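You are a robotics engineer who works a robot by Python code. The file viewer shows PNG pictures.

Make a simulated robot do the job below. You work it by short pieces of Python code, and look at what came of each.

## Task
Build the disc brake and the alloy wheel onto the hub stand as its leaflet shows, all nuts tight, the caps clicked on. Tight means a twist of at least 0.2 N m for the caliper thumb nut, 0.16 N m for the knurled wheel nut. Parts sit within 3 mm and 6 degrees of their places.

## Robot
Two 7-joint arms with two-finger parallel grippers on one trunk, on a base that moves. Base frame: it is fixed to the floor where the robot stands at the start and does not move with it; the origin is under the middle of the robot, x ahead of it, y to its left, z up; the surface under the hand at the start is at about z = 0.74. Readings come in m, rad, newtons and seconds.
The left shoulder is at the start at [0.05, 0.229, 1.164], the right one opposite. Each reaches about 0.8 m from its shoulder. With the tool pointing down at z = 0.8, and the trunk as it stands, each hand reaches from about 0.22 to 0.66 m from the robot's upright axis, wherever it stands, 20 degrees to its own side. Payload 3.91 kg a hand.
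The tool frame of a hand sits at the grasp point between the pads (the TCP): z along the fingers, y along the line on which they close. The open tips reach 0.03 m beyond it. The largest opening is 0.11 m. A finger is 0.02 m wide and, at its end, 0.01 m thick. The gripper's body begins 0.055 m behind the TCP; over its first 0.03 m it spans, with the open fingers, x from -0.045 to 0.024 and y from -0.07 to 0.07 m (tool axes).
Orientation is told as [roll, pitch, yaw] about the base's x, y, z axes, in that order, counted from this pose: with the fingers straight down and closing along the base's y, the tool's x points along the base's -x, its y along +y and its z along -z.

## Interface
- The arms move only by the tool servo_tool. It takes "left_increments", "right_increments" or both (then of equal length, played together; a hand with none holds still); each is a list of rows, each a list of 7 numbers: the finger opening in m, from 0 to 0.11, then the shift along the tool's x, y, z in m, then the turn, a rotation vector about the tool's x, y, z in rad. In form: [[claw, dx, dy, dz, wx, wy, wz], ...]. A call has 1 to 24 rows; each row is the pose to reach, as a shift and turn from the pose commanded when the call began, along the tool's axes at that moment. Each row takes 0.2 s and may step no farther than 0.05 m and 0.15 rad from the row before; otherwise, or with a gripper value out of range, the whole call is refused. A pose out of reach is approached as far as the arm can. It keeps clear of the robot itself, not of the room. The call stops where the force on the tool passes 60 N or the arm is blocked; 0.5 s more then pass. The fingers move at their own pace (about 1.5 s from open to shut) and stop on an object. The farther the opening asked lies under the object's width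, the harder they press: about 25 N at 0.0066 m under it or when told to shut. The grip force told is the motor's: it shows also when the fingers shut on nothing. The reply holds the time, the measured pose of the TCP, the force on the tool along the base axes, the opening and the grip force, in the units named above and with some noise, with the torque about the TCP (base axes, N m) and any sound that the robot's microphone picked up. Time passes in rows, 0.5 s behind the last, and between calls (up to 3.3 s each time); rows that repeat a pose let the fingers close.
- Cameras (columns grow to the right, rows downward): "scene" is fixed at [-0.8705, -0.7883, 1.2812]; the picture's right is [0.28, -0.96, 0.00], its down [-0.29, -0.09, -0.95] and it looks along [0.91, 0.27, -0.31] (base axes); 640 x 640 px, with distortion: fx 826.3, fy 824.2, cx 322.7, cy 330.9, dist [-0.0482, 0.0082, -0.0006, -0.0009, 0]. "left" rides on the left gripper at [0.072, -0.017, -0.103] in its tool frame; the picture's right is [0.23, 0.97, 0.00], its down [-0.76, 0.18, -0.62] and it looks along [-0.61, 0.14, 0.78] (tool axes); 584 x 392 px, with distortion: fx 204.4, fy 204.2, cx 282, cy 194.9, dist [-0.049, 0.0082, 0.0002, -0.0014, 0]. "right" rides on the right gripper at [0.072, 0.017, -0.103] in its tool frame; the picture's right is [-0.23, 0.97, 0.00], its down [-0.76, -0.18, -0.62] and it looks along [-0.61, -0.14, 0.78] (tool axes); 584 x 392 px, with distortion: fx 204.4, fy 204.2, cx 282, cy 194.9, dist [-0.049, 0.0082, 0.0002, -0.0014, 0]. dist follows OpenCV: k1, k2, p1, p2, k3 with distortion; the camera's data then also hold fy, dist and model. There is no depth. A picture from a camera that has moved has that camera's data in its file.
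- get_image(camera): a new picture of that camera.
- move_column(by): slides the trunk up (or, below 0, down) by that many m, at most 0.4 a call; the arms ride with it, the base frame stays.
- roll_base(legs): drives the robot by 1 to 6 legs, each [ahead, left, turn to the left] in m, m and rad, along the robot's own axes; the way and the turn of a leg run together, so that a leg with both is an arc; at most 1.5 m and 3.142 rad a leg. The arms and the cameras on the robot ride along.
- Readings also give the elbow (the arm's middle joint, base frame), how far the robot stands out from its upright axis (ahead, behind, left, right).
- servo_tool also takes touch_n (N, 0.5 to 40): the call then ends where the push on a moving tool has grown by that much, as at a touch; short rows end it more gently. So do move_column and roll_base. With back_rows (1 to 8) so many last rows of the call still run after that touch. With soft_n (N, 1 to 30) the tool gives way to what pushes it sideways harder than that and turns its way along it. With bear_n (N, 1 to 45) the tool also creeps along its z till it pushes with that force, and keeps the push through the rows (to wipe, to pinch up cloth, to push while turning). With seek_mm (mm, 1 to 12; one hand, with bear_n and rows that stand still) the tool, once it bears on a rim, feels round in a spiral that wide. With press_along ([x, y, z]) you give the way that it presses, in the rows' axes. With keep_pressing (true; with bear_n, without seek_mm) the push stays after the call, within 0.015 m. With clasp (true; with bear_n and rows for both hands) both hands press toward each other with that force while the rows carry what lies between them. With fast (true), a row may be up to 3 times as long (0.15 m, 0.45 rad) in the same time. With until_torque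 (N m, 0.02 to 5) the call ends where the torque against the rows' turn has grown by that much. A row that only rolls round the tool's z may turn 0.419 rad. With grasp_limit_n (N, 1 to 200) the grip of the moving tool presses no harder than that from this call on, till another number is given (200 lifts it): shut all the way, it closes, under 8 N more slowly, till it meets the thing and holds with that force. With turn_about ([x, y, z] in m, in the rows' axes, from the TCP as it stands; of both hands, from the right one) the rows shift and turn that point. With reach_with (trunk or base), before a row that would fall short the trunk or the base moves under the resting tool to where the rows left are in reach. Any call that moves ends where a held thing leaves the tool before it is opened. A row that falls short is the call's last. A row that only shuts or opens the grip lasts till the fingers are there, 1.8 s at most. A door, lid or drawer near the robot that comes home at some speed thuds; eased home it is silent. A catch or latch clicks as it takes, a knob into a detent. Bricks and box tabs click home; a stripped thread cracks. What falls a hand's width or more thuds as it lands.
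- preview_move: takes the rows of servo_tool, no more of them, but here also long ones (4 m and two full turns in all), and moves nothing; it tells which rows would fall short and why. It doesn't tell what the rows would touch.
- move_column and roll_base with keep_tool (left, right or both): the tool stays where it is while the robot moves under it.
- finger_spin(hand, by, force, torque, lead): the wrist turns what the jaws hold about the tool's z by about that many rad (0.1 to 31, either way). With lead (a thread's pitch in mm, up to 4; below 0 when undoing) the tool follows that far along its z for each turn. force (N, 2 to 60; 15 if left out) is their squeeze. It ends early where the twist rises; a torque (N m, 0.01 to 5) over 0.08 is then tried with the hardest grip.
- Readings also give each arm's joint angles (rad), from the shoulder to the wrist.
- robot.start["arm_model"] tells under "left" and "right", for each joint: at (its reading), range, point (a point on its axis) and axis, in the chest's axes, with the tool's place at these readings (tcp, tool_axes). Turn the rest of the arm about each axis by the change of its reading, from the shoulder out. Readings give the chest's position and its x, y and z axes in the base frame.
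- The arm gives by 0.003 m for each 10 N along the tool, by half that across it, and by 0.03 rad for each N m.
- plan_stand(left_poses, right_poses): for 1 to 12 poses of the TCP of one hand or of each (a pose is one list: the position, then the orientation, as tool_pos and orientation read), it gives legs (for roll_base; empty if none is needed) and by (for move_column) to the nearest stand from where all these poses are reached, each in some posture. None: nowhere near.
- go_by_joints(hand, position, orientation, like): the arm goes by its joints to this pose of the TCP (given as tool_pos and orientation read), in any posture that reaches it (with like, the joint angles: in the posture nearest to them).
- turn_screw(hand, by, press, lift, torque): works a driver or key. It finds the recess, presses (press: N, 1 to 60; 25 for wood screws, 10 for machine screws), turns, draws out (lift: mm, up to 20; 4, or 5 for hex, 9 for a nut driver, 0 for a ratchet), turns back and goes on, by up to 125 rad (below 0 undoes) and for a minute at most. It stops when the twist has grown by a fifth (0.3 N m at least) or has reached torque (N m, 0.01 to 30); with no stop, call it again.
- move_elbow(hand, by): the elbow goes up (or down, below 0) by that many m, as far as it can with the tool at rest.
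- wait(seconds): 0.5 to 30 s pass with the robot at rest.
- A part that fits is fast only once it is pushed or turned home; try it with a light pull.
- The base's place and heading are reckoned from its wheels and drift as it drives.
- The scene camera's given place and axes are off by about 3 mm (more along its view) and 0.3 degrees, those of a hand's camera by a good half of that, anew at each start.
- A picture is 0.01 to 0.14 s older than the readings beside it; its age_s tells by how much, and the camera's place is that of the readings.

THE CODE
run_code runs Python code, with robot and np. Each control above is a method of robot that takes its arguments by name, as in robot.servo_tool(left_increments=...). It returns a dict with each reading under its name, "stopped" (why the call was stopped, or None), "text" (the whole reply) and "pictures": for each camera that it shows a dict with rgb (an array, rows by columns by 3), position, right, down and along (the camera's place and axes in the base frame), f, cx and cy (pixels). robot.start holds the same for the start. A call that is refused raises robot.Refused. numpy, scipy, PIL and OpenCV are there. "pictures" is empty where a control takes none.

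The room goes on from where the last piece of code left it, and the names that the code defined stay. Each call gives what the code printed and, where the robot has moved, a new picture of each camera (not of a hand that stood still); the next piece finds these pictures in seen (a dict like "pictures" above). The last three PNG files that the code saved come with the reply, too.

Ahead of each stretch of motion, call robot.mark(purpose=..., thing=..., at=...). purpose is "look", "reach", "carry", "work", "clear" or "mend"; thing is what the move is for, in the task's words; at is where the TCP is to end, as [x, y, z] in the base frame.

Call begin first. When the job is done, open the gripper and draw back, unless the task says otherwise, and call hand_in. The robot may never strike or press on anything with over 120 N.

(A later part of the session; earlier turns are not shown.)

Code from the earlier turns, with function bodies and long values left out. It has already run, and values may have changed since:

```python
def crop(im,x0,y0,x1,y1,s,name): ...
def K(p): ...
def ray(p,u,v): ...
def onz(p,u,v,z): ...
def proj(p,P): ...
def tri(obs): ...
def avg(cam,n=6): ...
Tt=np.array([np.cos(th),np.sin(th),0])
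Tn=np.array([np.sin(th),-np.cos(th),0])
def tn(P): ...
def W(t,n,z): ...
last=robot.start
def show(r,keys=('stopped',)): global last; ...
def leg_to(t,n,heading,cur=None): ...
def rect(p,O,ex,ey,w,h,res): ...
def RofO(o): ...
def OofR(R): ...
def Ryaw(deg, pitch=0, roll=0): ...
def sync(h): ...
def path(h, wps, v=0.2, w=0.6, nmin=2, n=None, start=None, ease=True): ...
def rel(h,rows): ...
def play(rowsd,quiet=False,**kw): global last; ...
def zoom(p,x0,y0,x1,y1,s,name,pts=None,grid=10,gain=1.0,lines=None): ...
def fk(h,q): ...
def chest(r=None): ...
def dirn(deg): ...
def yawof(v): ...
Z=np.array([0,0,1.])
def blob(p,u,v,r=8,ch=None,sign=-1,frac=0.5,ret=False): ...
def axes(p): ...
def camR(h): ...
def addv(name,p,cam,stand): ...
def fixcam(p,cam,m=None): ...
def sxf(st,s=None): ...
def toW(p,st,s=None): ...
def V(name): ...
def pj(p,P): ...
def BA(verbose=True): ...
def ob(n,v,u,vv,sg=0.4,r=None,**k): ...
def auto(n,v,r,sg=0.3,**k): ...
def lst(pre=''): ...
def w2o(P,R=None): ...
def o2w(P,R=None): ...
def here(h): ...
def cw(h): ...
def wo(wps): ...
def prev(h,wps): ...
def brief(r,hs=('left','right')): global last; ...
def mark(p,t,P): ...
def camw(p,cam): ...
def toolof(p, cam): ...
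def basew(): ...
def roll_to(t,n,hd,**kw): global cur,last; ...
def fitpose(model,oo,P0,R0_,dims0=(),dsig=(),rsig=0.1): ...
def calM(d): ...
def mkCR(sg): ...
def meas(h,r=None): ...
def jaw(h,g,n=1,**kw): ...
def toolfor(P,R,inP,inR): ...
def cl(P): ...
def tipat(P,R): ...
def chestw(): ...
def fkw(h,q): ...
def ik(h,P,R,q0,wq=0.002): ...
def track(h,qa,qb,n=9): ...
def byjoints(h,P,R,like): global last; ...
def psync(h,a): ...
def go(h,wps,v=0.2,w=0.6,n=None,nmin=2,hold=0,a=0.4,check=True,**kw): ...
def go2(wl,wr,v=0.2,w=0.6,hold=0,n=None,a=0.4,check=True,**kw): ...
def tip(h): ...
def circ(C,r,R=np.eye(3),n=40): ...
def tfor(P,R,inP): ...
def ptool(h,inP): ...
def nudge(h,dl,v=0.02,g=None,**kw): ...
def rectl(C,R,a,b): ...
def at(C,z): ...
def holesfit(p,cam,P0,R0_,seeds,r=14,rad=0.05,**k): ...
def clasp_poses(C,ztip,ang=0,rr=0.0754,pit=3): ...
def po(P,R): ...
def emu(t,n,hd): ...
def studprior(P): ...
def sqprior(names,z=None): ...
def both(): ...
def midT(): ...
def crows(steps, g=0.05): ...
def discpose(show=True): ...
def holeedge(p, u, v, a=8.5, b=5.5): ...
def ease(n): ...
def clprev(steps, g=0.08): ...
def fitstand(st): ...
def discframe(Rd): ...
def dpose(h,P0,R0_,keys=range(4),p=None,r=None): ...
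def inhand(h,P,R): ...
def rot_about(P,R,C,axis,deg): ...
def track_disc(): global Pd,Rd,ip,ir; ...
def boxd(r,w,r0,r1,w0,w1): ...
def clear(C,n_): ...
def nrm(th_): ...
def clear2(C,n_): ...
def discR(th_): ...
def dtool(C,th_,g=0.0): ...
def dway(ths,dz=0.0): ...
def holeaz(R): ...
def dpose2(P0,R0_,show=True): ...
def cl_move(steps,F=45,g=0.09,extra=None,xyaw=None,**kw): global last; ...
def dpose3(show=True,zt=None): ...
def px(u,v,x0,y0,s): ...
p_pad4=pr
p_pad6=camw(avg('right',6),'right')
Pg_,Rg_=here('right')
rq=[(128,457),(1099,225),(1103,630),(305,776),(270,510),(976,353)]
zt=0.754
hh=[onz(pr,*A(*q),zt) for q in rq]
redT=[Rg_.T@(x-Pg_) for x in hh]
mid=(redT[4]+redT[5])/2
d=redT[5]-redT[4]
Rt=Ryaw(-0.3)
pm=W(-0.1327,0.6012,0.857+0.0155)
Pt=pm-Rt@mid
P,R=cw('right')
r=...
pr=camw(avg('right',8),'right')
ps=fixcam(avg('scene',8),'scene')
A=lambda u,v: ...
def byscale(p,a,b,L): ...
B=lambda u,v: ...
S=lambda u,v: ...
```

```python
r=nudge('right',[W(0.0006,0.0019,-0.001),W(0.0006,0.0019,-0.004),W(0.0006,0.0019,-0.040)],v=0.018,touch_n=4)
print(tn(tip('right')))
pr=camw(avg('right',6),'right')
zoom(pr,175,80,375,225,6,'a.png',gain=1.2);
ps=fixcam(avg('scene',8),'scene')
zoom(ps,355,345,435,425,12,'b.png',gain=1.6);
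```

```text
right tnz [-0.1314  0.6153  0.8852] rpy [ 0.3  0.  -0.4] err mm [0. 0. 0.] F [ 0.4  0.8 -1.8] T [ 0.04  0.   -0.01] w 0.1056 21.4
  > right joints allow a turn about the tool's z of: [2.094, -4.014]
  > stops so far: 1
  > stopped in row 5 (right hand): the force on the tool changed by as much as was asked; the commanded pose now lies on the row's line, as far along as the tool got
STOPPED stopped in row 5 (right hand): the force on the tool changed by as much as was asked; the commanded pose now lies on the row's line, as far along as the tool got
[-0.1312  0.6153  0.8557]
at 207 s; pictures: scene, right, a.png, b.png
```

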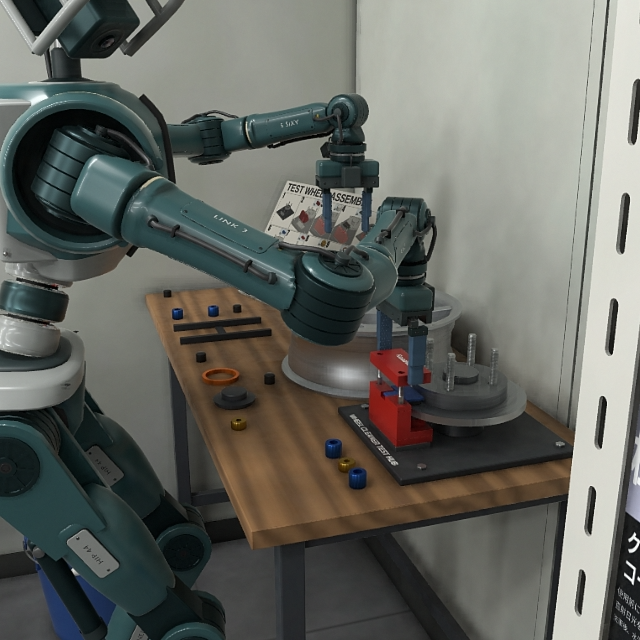

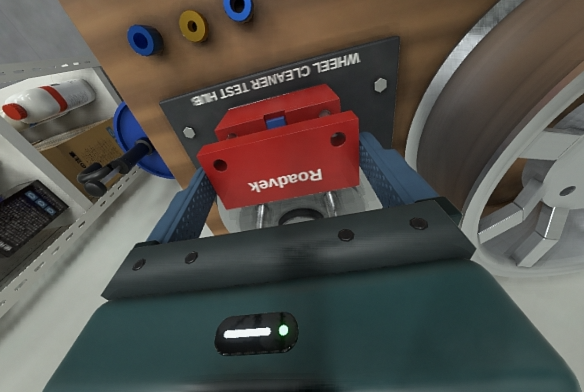

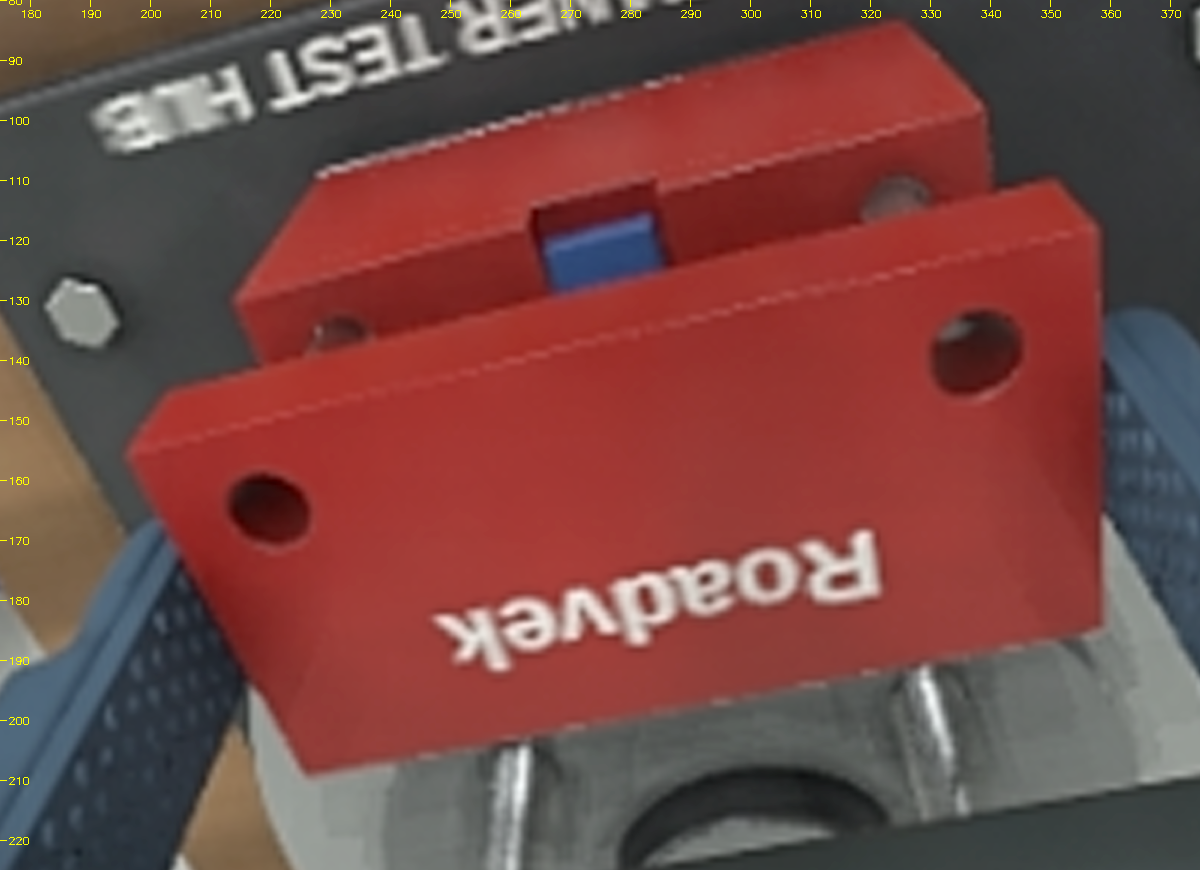

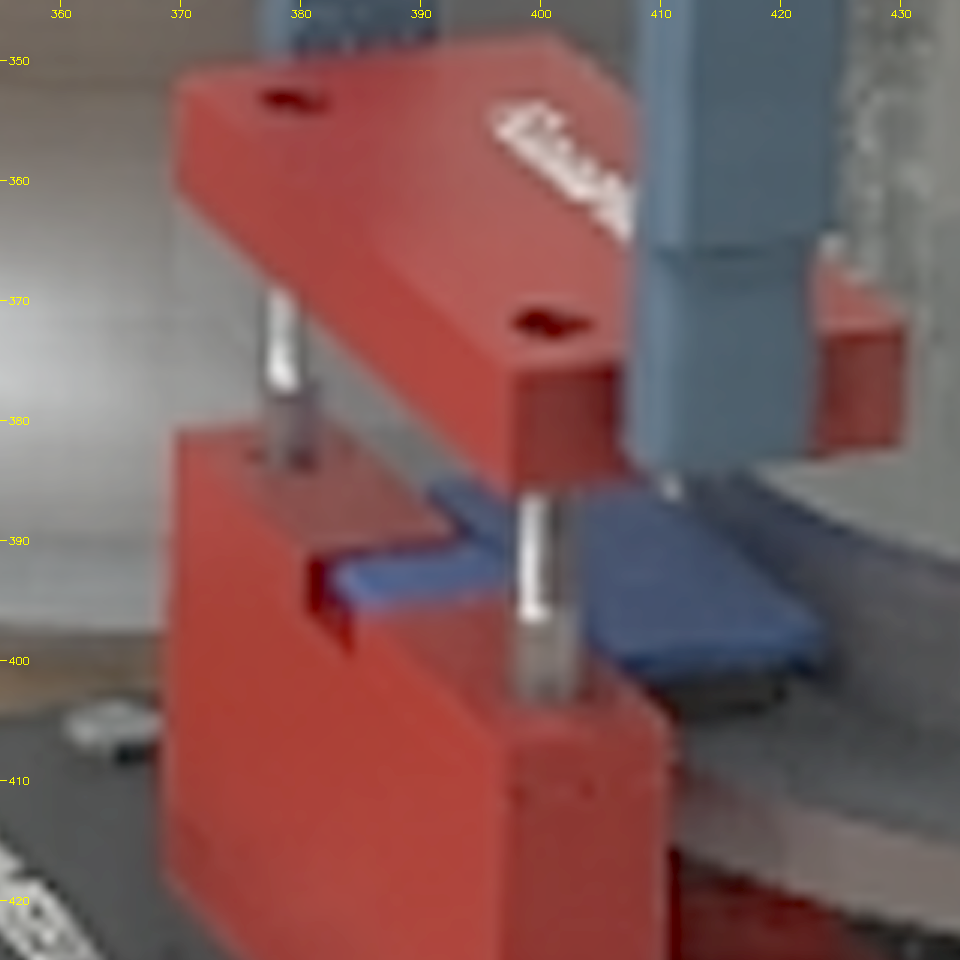

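```python
A=lambda u,v:px(u,v,175,80,6)
print('wall top',byscale(pr,A(232,301),A(987,110),0.106))
print('wall bot',byscale(pr,A(318,173),A(905,19),0.106))
print('part top',byscale(pr,A(126,456),A(1100,225),0.106))
print('part bot',byscale(pr,A(167,394),A(1056,178),0.106))
print('holes',byscale(pr,A(269,510),A(976,353),0.080))
print('notch',[tn(onz(pr,*A(*q),0.8213)) for q in [(528,228),(660,194)]])
zoom(pr,320,120,355,155,24,'a.png',gain=1.5);print(last['right_torque'],last['right_force'])
```

```text
wall top (array([-0.1848,  0.5915,  0.8206]), array([-0.0788,  0.5914,  0.8206]))
wall bot (array([-0.1846,  0.5907,  0.7602]), array([-0.0786,  0.5907,  0.7602]))
part top (array([-0.1844,  0.5915,  0.8676]), array([-0.0784,  0.5914,  0.8676]))
part bot (array([-0.1844,  0.5913,  0.8519]), array([-0.0784,  0.5913,  0.8519]))
holes (array([-0.1716,  0.6017,  0.8678]), array([-0.0916,  0.602 ,  0.8678]))
notch [array([-0.141 ,  0.5918,  0.8213]), array([-0.1225,  0.5917,  0.8213])]
[0.03, 0.02, -0.01] [0.8, -0.4, -1.8]
at 207 s; pictures: a.png
```

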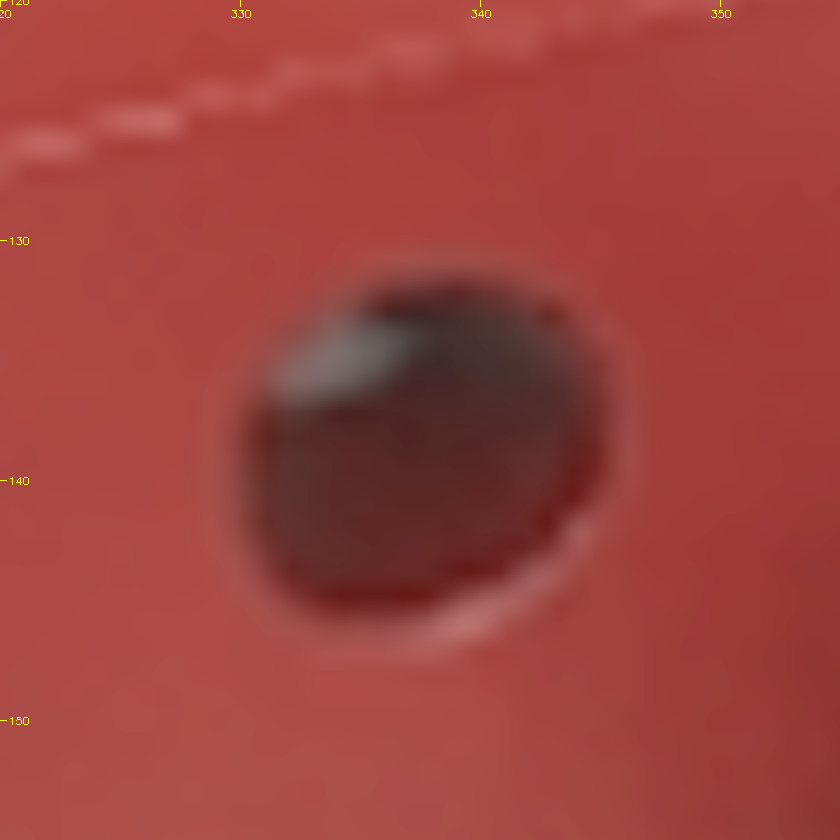

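```python
r=nudge('right',[W(-0.0011,0,0),W(-0.0011,0,-0.002),W(-0.0011,0,-0.036)],v=0.012,touch_n=5)
print(tn(tip('right')))
pr=camw(avg('right',6),'right')
zoom(pr,175,80,375,225,6,'a.png',gain=1.2);
ps=fixcam(avg('scene',8),'scene')
zoom(ps,355,345,435,425,12,'b.png',gain=1.6);
```

```text
right tnz [-0.1323  0.6141  0.8538] rpy [-0.2  0.1 -0.5] err mm [0. 0. 0.] F [ 0.4  0.4 -2.3] T [ 0.02 -0.02  0.  ] w 0.1056 21.1
  > right joints allow a turn about the tool's z of: [2.269, -4.014]
  > stops so far: 1
  > stopped in row 17 (right hand): the force on the tool changed by as much as was asked; the commanded pose now lies on the row's line, as far along as the tool got
STOPPED stopped in row 17 (right hand): the force on the tool changed by as much as was asked; the commanded pose now lies on the row's line, as far along as the tool got
[-0.1324  0.6141  0.8243]
at 211 s; pictures: scene, right, a.png, b.png
```

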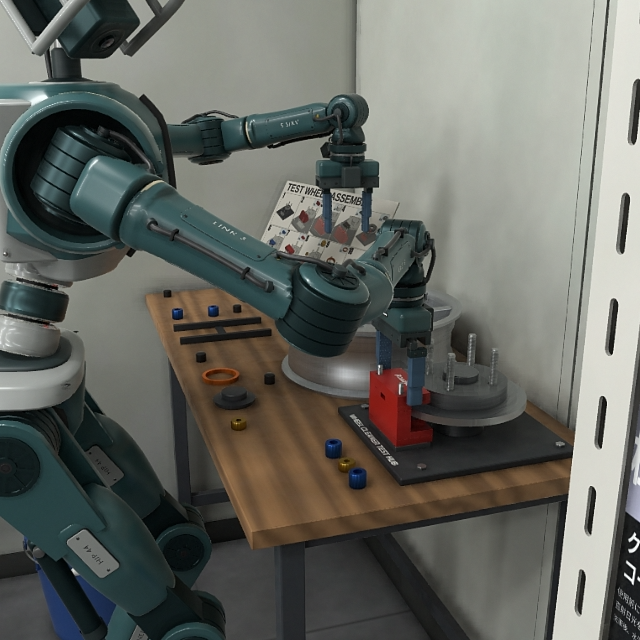

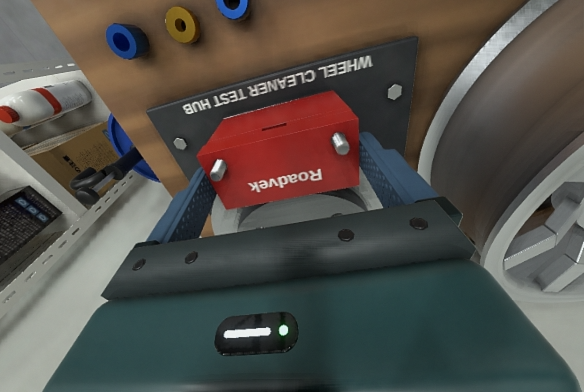

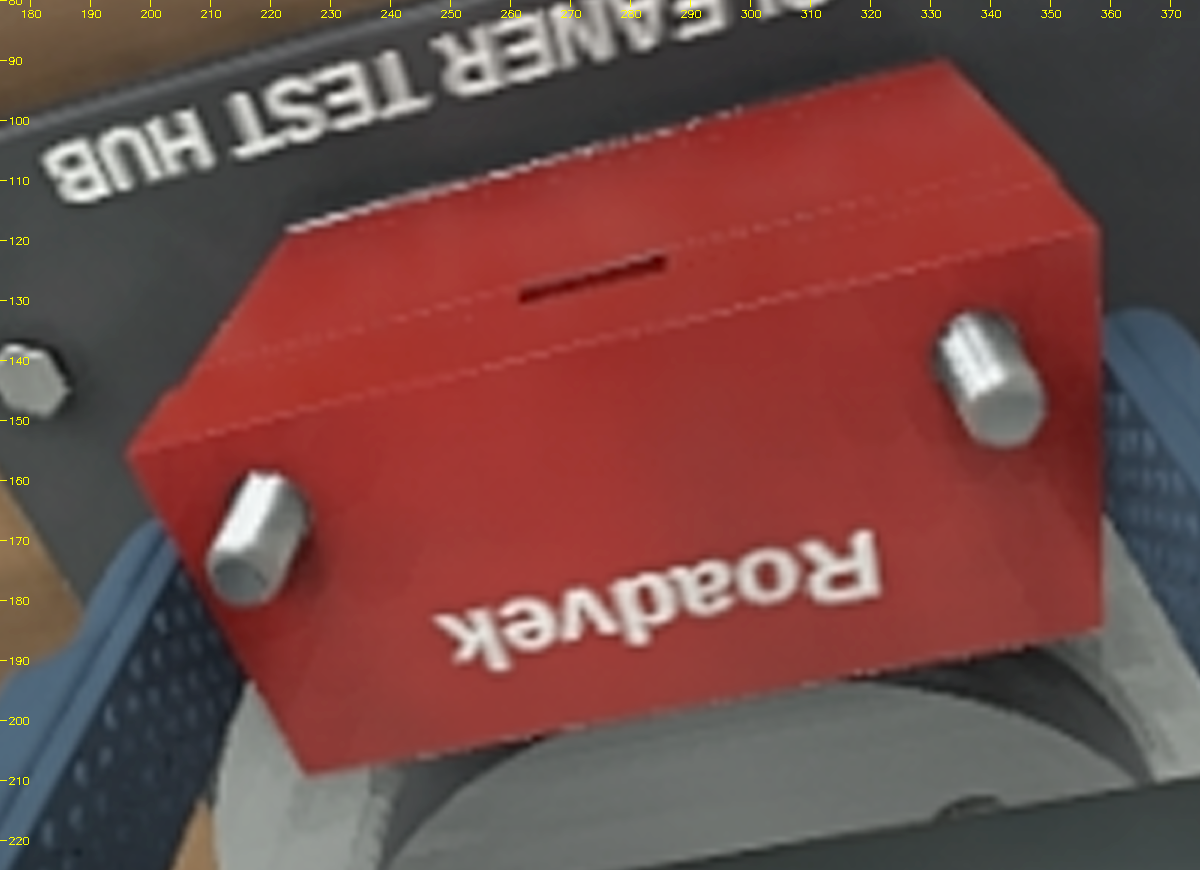

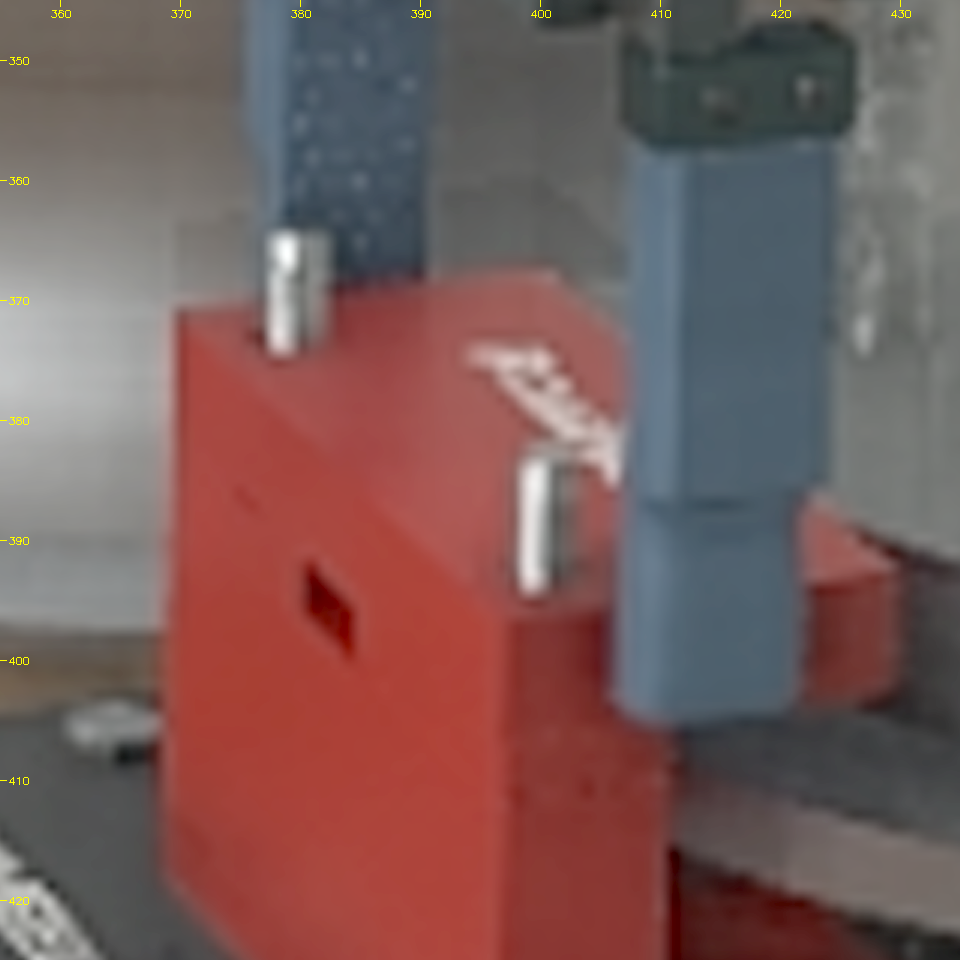

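```python
p_cal=pr
mark('clear','red outer caliper half',cw('right')[0]+Z*0.04)
r=jaw('right',0.11,n=1)
P,R=cw('right');R0=Ryaw(0)
g2=W(-0.1915,0.5147,0.752)
Ph=tipat(at(g2,0.772),R0)
r=go('right',[(P+Z*0.04,R,0.11)],v=0.1,a=0)
p_cal2=camw(avg('right',6),'right')
mark('reach','gold thumb nut',tipat(at(g2,0.7435),R0))
r=go('right',[(W(-0.17,0.545,0.893),R0,0.034),(Ph+Z*0.04,R0,0.034),(Ph,R0,0.034)],v=0.11,a=0.4,hold=1)
pr=camw(avg('right',8),'right');p_g2=pr
zoom(p_cal2,200,60,380,205,6,'b.png',gain=1.2);
zoom(pr,215,105,355,205,8,'a.png',gain=1.2);
```

```text
right tnz [-0.1323  0.6144  0.8539] rpy [-0.2  0.1 -0.5] err mm [0.  0.3 0.1] F [-0.1  0.4 -0.3] T [ 0.01 -0.03  0.02] w 0.1101 0.1
  > left_mean force: [0.16, 0.11, -0.25]
  > right_mean force: [0.07, 0.31, -1.03]
  > right joints allow a turn about the tool's z of: [2.269, -4.014]
  > stops so far: 1
right tnz [-0.1326  0.6155  0.8952] rpy [-0.2  0.1 -0.5] err mm [-0.3  1.4  1.4] F [ 1.2 -0.5 -0.4] T [-0.01  0.02  0.01] w 0.1101 0.0
  > right joints allow a turn about the tool's z of: [2.094, -4.014]
  > stops so far: 1
right tnz [-0.1915  0.5159  0.8022] rpy [ 0.3  0.3 -0. ] err mm [-0.   1.2  0.7] F [0.6 0.3 0.1] T [ 0.04 -0.02  0.01] w 0.0345 0.1
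  > right joints allow a turn about the tool's z of: [2.443, -4.189]
  > stops so far: 1
at 215 s; pictures: scene, right, b.png, a.png
```

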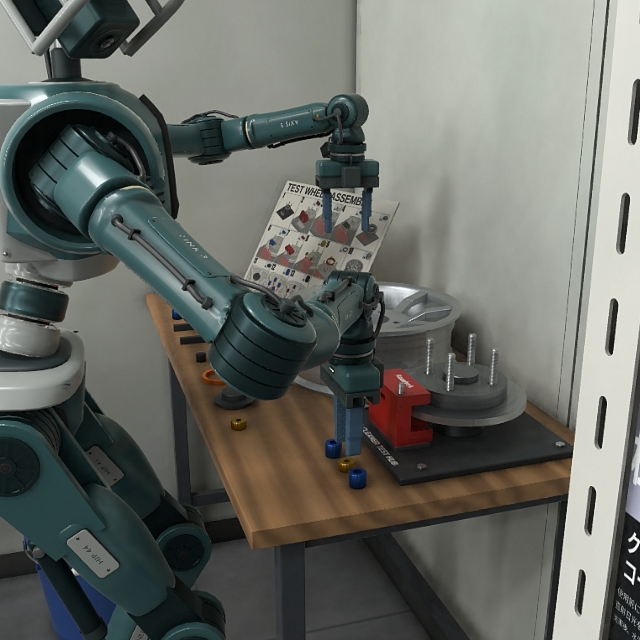

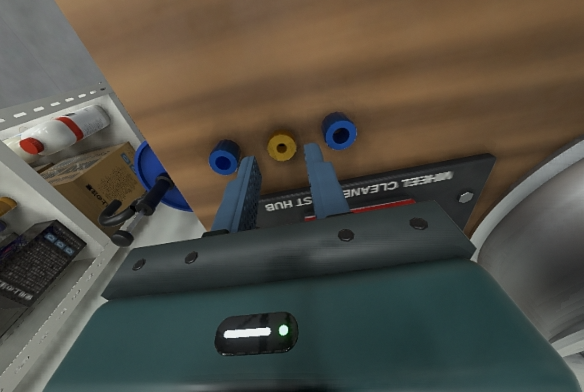

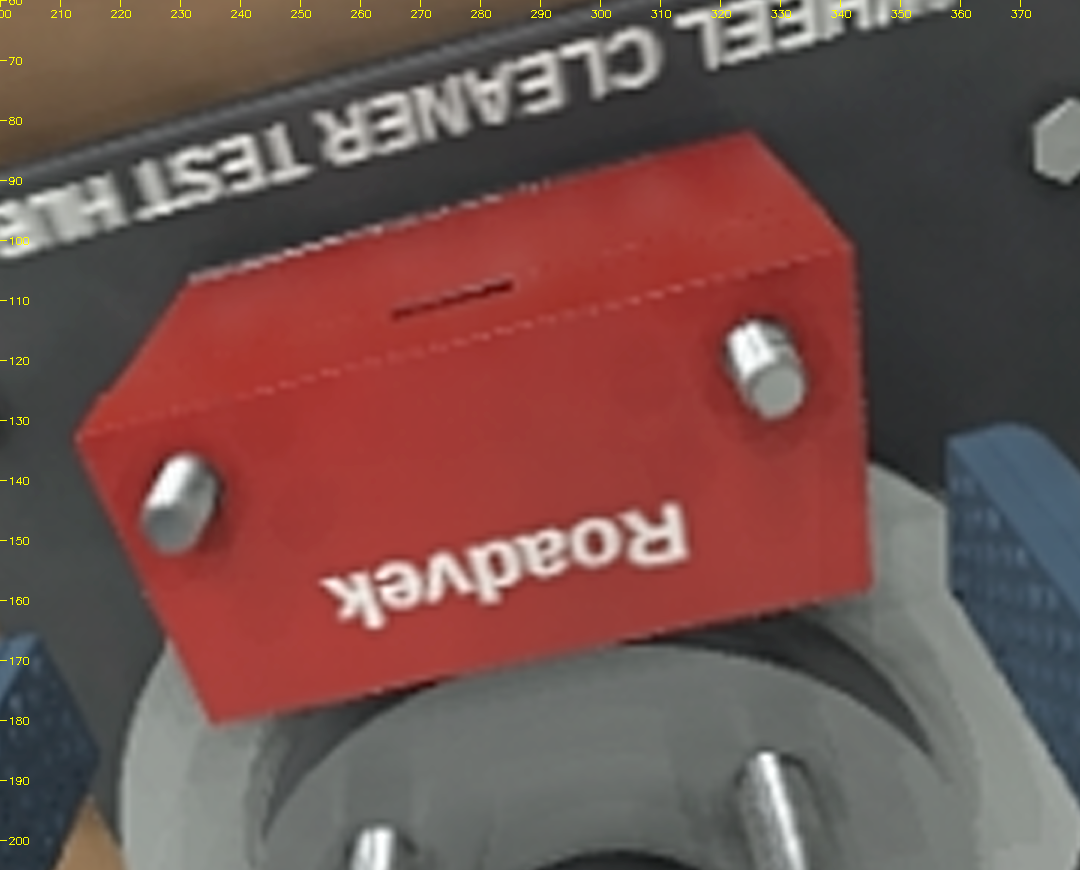

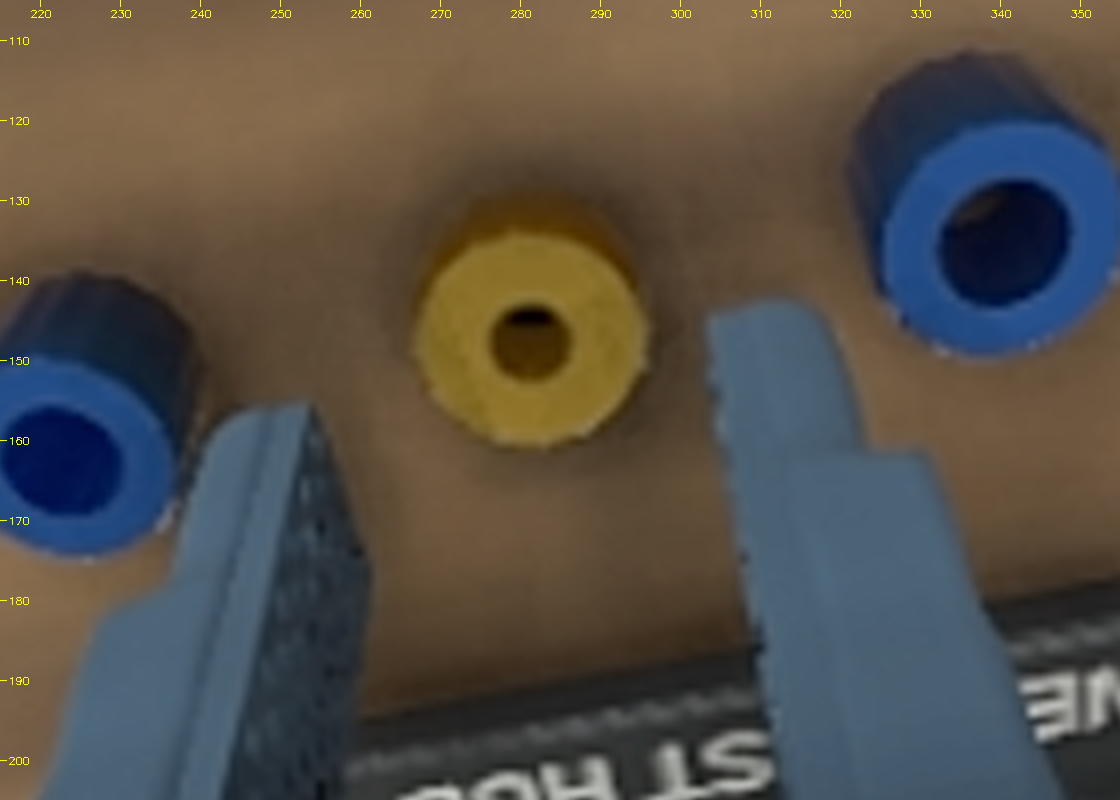

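```python
from scipy.ndimage import map_coordinates,gaussian_filter
def cfit(p,C,r,f,sgn,w=0.002,arc=(0,360),n=48,it=3,fixr=None):
    # edge circle on plane z=C[2]; f: image->scalar; sgn=+1 if f rises outward
    im=f(p['rgb'].astype(float));C=np.array(C,float)
    for k in range(it):
        pts=[];st=[]
        for a in np.radians(np.linspace(arc[0],arc[1],n,endpoint=False)):
            d=Tt*np.cos(a)+Tn*np.sin(a);rr=np.linspace(r-w,r+w,41);uv=pj(p,C+rr[:,None]*d)
            if uv.min()<0 or uv[:,0].max()>im.shape[1]-1 or uv[:,1].max()>im.shape[0]-1: continue
            s=map_coordinates(im,[uv[:,1],uv[:,0]],order=3);g=sgn*np.gradient(s);i=np.argmax(g)
            if i in(0,40) or g[i]<=0: continue
            m=(g>0.5*g[i])&(abs(np.arange(41)-i)<12);pts.append(C+d*np.sum(rr[m]*g[m])/np.sum(g[m]));st.append(g[i])
        pts=np.array(pts)
        from scipy.optimize import least_squares
        fr=lambda x:(np.linalg.norm(pts[:,:2]-x[:2],axis=1)-(fixr or x[2]))*1000
        s=least_squares(fr,[C[0],C[1],r],loss='soft_l1',f_scale=0.15);C[:2]=s.x[:2];r=fixr or s.x[2]
    return C,r,float(np.median(abs(fr(s.x)))),len(pts)
def cfz(p,C,r,*a,**k):
    # same, with the height taken from the known radius
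    C1,r1,e,n=cfit(p,C,r,*a,**k);return p['position']+(C1-p['position'])*r/r1,e,n
lum=lambda im:im.mean(2);gold=lambda im:im[...,0]+im[...,1]-1.5*im[...,2];blue=lambda im:im[...,2]
A=lambda u,v:px(u,v,215,105,8)
for z in (0.751,0.752,0.753):
    C0=onz(pr,*A(532,340),z)
    o=cfit(pr,C0,0.0115,lambda im:im[...,1],-1);i=cfit(pr,C0,0.004,lambda im:im[...,1],1,w=0.0015)
    print(z,tn(o[0]),o[1:],tn(i[0]),i[1:])
zt=tip('right')[2]
print('tips',[np.round(tn(onz(pr,*A(*q),zt)),4).tolist() for q in [(310,402),(372,570),(708,316)]],tn(tip('right')))
for q in [(1005,242),(62,461)]:
    C0=onz(pr,*A(*q),0.76);o=cfit(pr,C0,0.0115,blue,-1);i=cfit(pr,C0,0.006,blue,1);print(tn(o[0]),o[1:],tn(i[0]),i[1:])
S=lambda u,v:px(u,v,225,405,7)
for a,b in [((532,342),(849,388)),((1005,242),(757,257)),((62,461),(926,461))]:
    P_,e=tri([(pr,*A(*a)),(ps,*S(*b))]);print(tn(P_),e)
```

```text
0.751 [-0.1916  0.5157  0.751 ] (np.float64(0.011707717238901091), 0.10599194182618621, 48) [-0.1917  0.5157  0.751 ] (np.float64(0.004270337346041575), 0.03915159817388138, 48)
0.752 [-0.1915  0.5152  0.752 ] (np.float64(0.011634267214400529), 0.10783773844946255, 48) [-0.1916  0.5153  0.752 ] (np.float64(0.004243114929455496), 0.03897943517866326, 48)
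0.753 [-0.1914  0.5148  0.753 ] (np.float64(0.01156032037016974), 0.10254322839790483, 48) [-0.1915  0.5148  0.753 ] (np.float64(0.004216021306390815), 0.03821444721131568, 48)
tips [[-0.2102, 0.5067, 0.7727], [-0.21, 0.5255, 0.7727], [-0.1735, 0.5068, 0.7727]] [-0.1914  0.5158  0.7727]
[-0.1448  0.512   0.76  ] (np.float64(0.011652631692965864), 0.15968514468817954, 48) [-0.1449  0.5119  0.76  ] (np.float64(0.006267860113861517), 0.0504209900839543, 48)
[-0.2408  0.5134  0.76  ] (np.float64(0.011980006974595123), 0.145390018067593, 45) [-0.2404  0.5131  0.76  ] (np.float64(0.006316916720301266), 0.05437964360187732, 48)
[-0.1912  0.5143  0.7529] [array([-0.1, -0.5]), array([ 0.3, -0.1])]
[-0.145   0.5107  0.7612] [array([-0. , -0.7]), array([ 0.3, -0.2])]
[-0.2397  0.5123  0.761 ] [array([-0. , -0.2]), array([ 0.1, -0. ])]
at 215 s; pictures: none, as the robot has not moved
```

```python
AX=np.array([-0.0004,-0.0005,0])
def axpt(h,z):
    P,R=here(h);P=P+R@AX;return P+R[:,2]*(z-P[2])/R[2,2]
r=nudge('right',[W(0.0003,-0.001,-0.008),W(0.0003,-0.001,-0.0292)],v=0.05,hold=1)
pr=camw(avg('right',8),'right')
o=cfit(pr,W(-0.1915,0.5152,0.752),0.0042,lambda im:im[...,1],1,w=0.002);print(tn(o[0]),o[1:],tn(axpt('right',0.752)),tn(tip('right')))
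o2=cfit(pr,o[0],0.0116,lambda im:im[...,1],-1);print(tn(o2[0]),o2[1:])
zoom(pr,215,115,355,215,8,'a.png',gain=1.2,lines=[circ(o[0],o[1]),circ(o2[0],o2[1])]);
```

```text
right tnz [-0.1903  0.5127  0.7723] rpy [0.4 0.3 0. ] err mm [ 0.9 -1.  -0. ] F [ 0.1  0.2 -1. ] T [-0.01 -0.01  0.01] w 0.0345 0.0
  > right joints allow a turn about the tool's z of: [2.967, -4.189]
  > stops so far: 1
[-0.1913  0.5129  0.752 ] (np.float64(0.004267577885249602), 0.04568145149048747, 48) [-0.1907  0.513   0.752 ] [-0.1901  0.5126  0.7428]
[-0.1913  0.513   0.752 ] (np.float64(0.011539925963450002), 0.10329413013968491, 48)
at 217 s; pictures: scene, right, a.png
```

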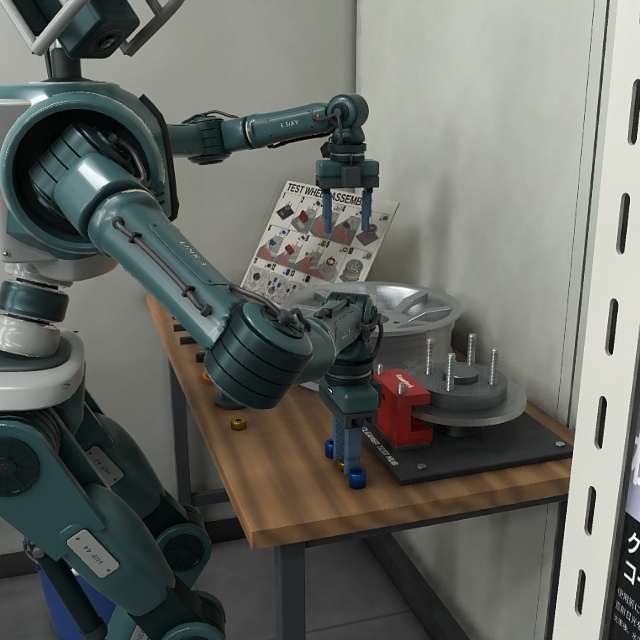

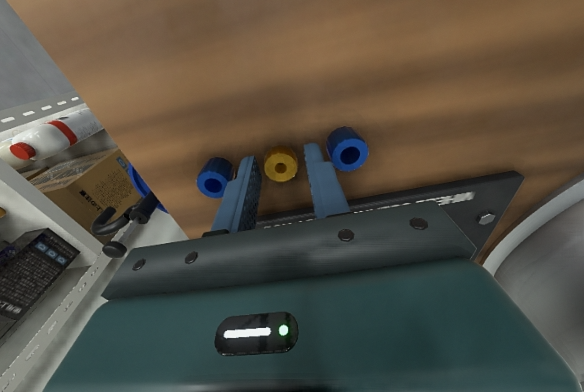

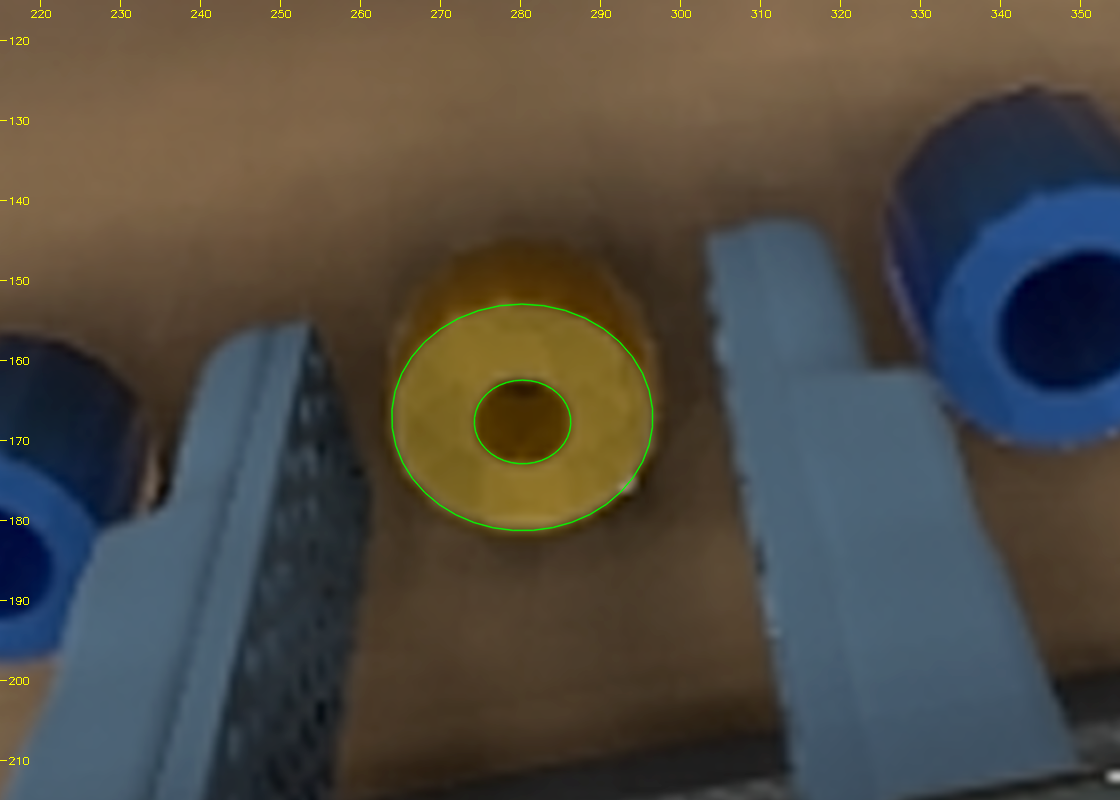

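```python
r=jaw('right',0.015,n=2)
pr=camw(avg('right',6),'right');Pg_,Rg_=here('right')
o=cfit(pr,o[0],0.0042,lambda im:im[...,1],1,w=0.002);nutT=Rg_.T@(o[0]-Pg_);print('nut top in tool',nutT)
pin=W(-0.1728,0.6015,0.851)
Pt=at(pin,0.851+0.012+0.012)-R0@nutT
mark('carry','gold thumb nut',Pt-Z*0.014)
P,R=cw('right')
r=go('right',[(P+Z*0.035,R,0.015),(W(-0.185,0.545,Pt[2]+0.015),R0,0.015),(Pt+Z*0.018,R0,0.015),(Pt,R0,0.015)],v=0.12,a=0.3,hold=1)
pr=camw(avg('right',8),'right');p_g2b=pr
zoom(pr,225,95,425,205,6,'a.png',gain=1.2);
ps=fixcam(avg('scene',8),'scene')
zoom(ps,355,335,435,415,12,'b.png',gain=1.6);
```

```text
right tnz [-0.1903  0.5127  0.7723] rpy [0.4 0.3 0. ] err mm [ 0.9 -1.  -0. ] F [-1.  -0.3  0.8] T [-0.01  0.04 -0.02] w 0.0235 22.6
  > left_mean force: [-0.36, -0.1, -0.13]
  > right_mean force: [0.22, 0.08, 0.22]
  > right joints allow a turn about the tool's z of: [2.967, -4.189]
  > stops so far: 1
nut top in tool [-0.0015 -0.0005  0.0203]
right tnz [-0.1727  0.6015  0.8961] rpy [ 0.3 -0.2  0.1] err mm [-0.4  1.5  0.8] F [ 0.6 -0.1 -1. ] T [ 0.04  0.   -0.01] w 0.0235 22.7
  > right joints allow a turn about the tool's z of: [2.269, -3.84]
  > stops so far: 1
at 220 s; pictures: scene, right, a.png, b.png
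```

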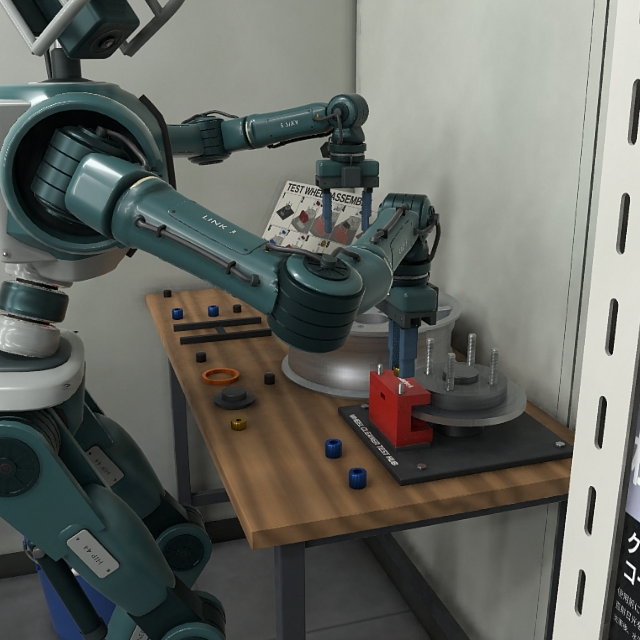

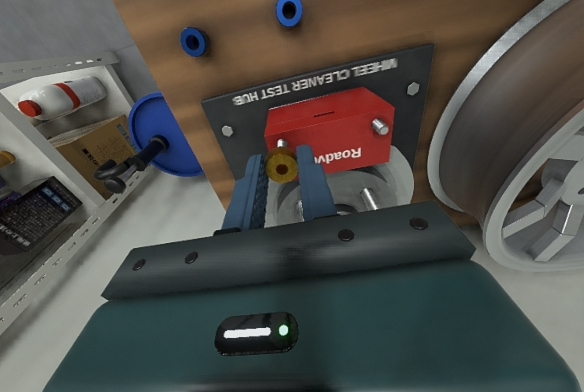

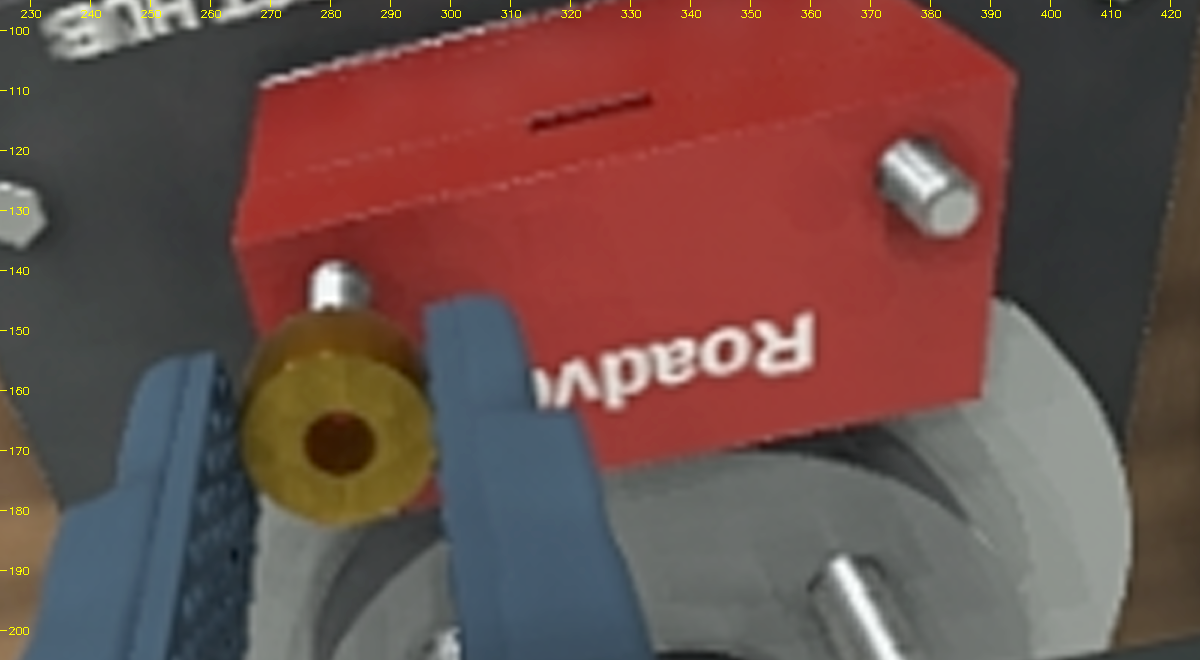

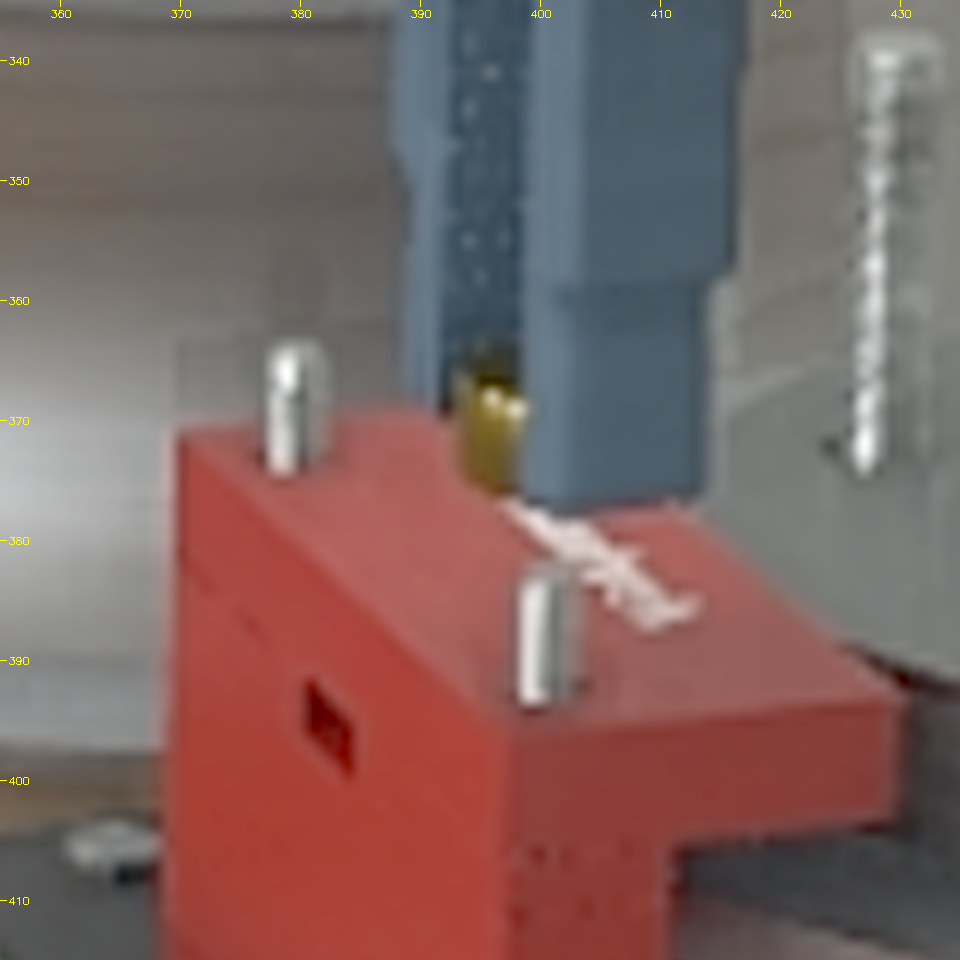

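```python
A=lambda u,v:px(u,v,225,95,6)
a,b=byscale(pr,A(233,243),A(1018,76),0.106);print('corners',a,b)
zc=a[2]
print('pin1 top',tn(onz(pr,*A(953,212),zc+0.0148)))
print('pin2 foot front',tn(onz(pr,*A(337,260),zc)),'left',tn(onz(pr,*A(309,288),zc)),'right',tn(onz(pr,*A(368,285),zc)))
B=lambda u,v:px(u,v,200,60,6)
a2,b2=byscale(p_cal2,B(75,437),B(854,245),0.106);print('cal2 corners',a2,b2,'pins',byscale(p_cal2,B(171,528),B(777,392),0.08))
B=lambda u,v:px(u,v,175,80,6)
a2,b2=byscale(p_cal,B(126,456),B(1100,226),0.106);print('cal corners',a2,b2,'pins',byscale(p_cal,B(243,574),B(1007,414),0.08))
zn=ptool('right',nutT)[2]
o=cfit(pr,ptool('right',nutT),0.0042,lambda im:im[...,1],1,w=0.002);print('nut',tn(o[0]),o[1:],'axis',tn(axpt('right',zn)))
o2=cfit(pr,o[0],0.0116,lambda im:im[...,1]-im[...,2],-1);print(tn(o2[0]),o2[1:])
zoom(pr,255,125,315,190,14,'a.png',gain=1.3,lines=[circ(o[0],o[1])]);
```

```text
corners [-0.1853  0.5911  0.8367] [-0.0793  0.5921  0.8367]
pin1 top [-0.0929  0.602   0.8515]
pin2 foot front [-0.1718  0.5969  0.8367] left [-0.1767  0.6001  0.8367] right [-0.1684  0.6016  0.8367]
cal2 corners [-0.1859  0.5918  0.837 ] [-0.0799  0.592   0.837 ] pins (array([-0.1733,  0.6026,  0.8501]), array([-0.0933,  0.6034,  0.8501]))
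cal corners [-0.1856  0.5904  0.8363] [-0.0796  0.5901  0.8363] pins (array([-0.1726,  0.601 ,  0.8495]), array([-0.0926,  0.6014,  0.8495]))
nut [-0.1731  0.6031  0.8758] (np.float64(0.0043379267353987755), 0.0495279597151968, 48) axis [-0.1731  0.602   0.8758]
[-0.1731  0.6029  0.8758] (np.float64(0.01168901804491618), 0.12425224476389063, 48)
at 220 s; pictures: a.png
```

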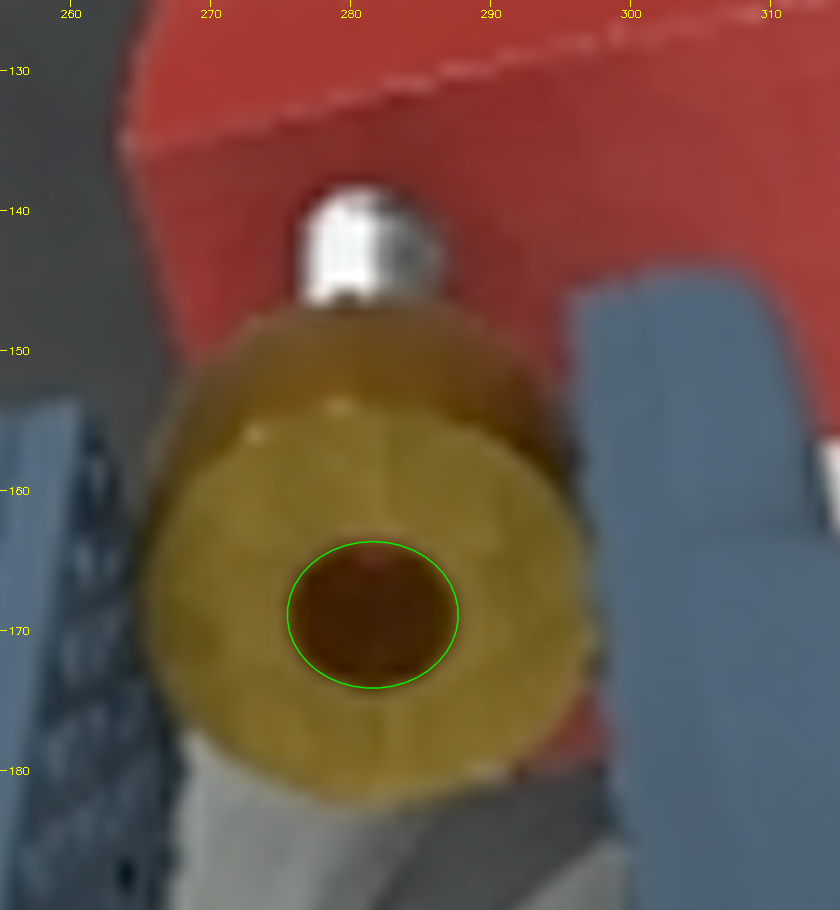

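```python
r=nudge('right',[W(0.0002,-0.0008,-0.004),W(0.0002,-0.0008,-0.026)],v=0.018,touch_n=3)
print(tn(tip('right')),'nut bottom',tn(ptool('right',nutT))[2]-0.012)
pr=camw(avg('right',8),'right')
zoom(pr,225,95,425,205,6,'a.png',gain=1.2);
ps=fixcam(avg('scene',8),'scene')
zoom(ps,355,335,435,415,12,'b.png',gain=1.6);
```

```text
right tnz [-0.1733  0.6012  0.8732] rpy [ 0.2 -0.2  0.2] err mm [0. 0. 0.] F [-1.   0.   0.5] T [0.03 0.03 0.03] w 0.0235 22.5
  > right joints allow a turn about the tool's z of: [2.269, -3.84]
  > stops so far: 1
  > stopped in row 9 (right hand): the force on the tool changed by as much as was asked; the commanded pose now lies on the row's line, as far along as the tool got
STOPPED stopped in row 9 (right hand): the force on the tool changed by as much as was asked; the commanded pose now lies on the row's line, as far along as the tool got
[-0.1732  0.6013  0.8437] nut bottom 0.8409682147602322
at 222 s; pictures: scene, right, a.png, b.png
```

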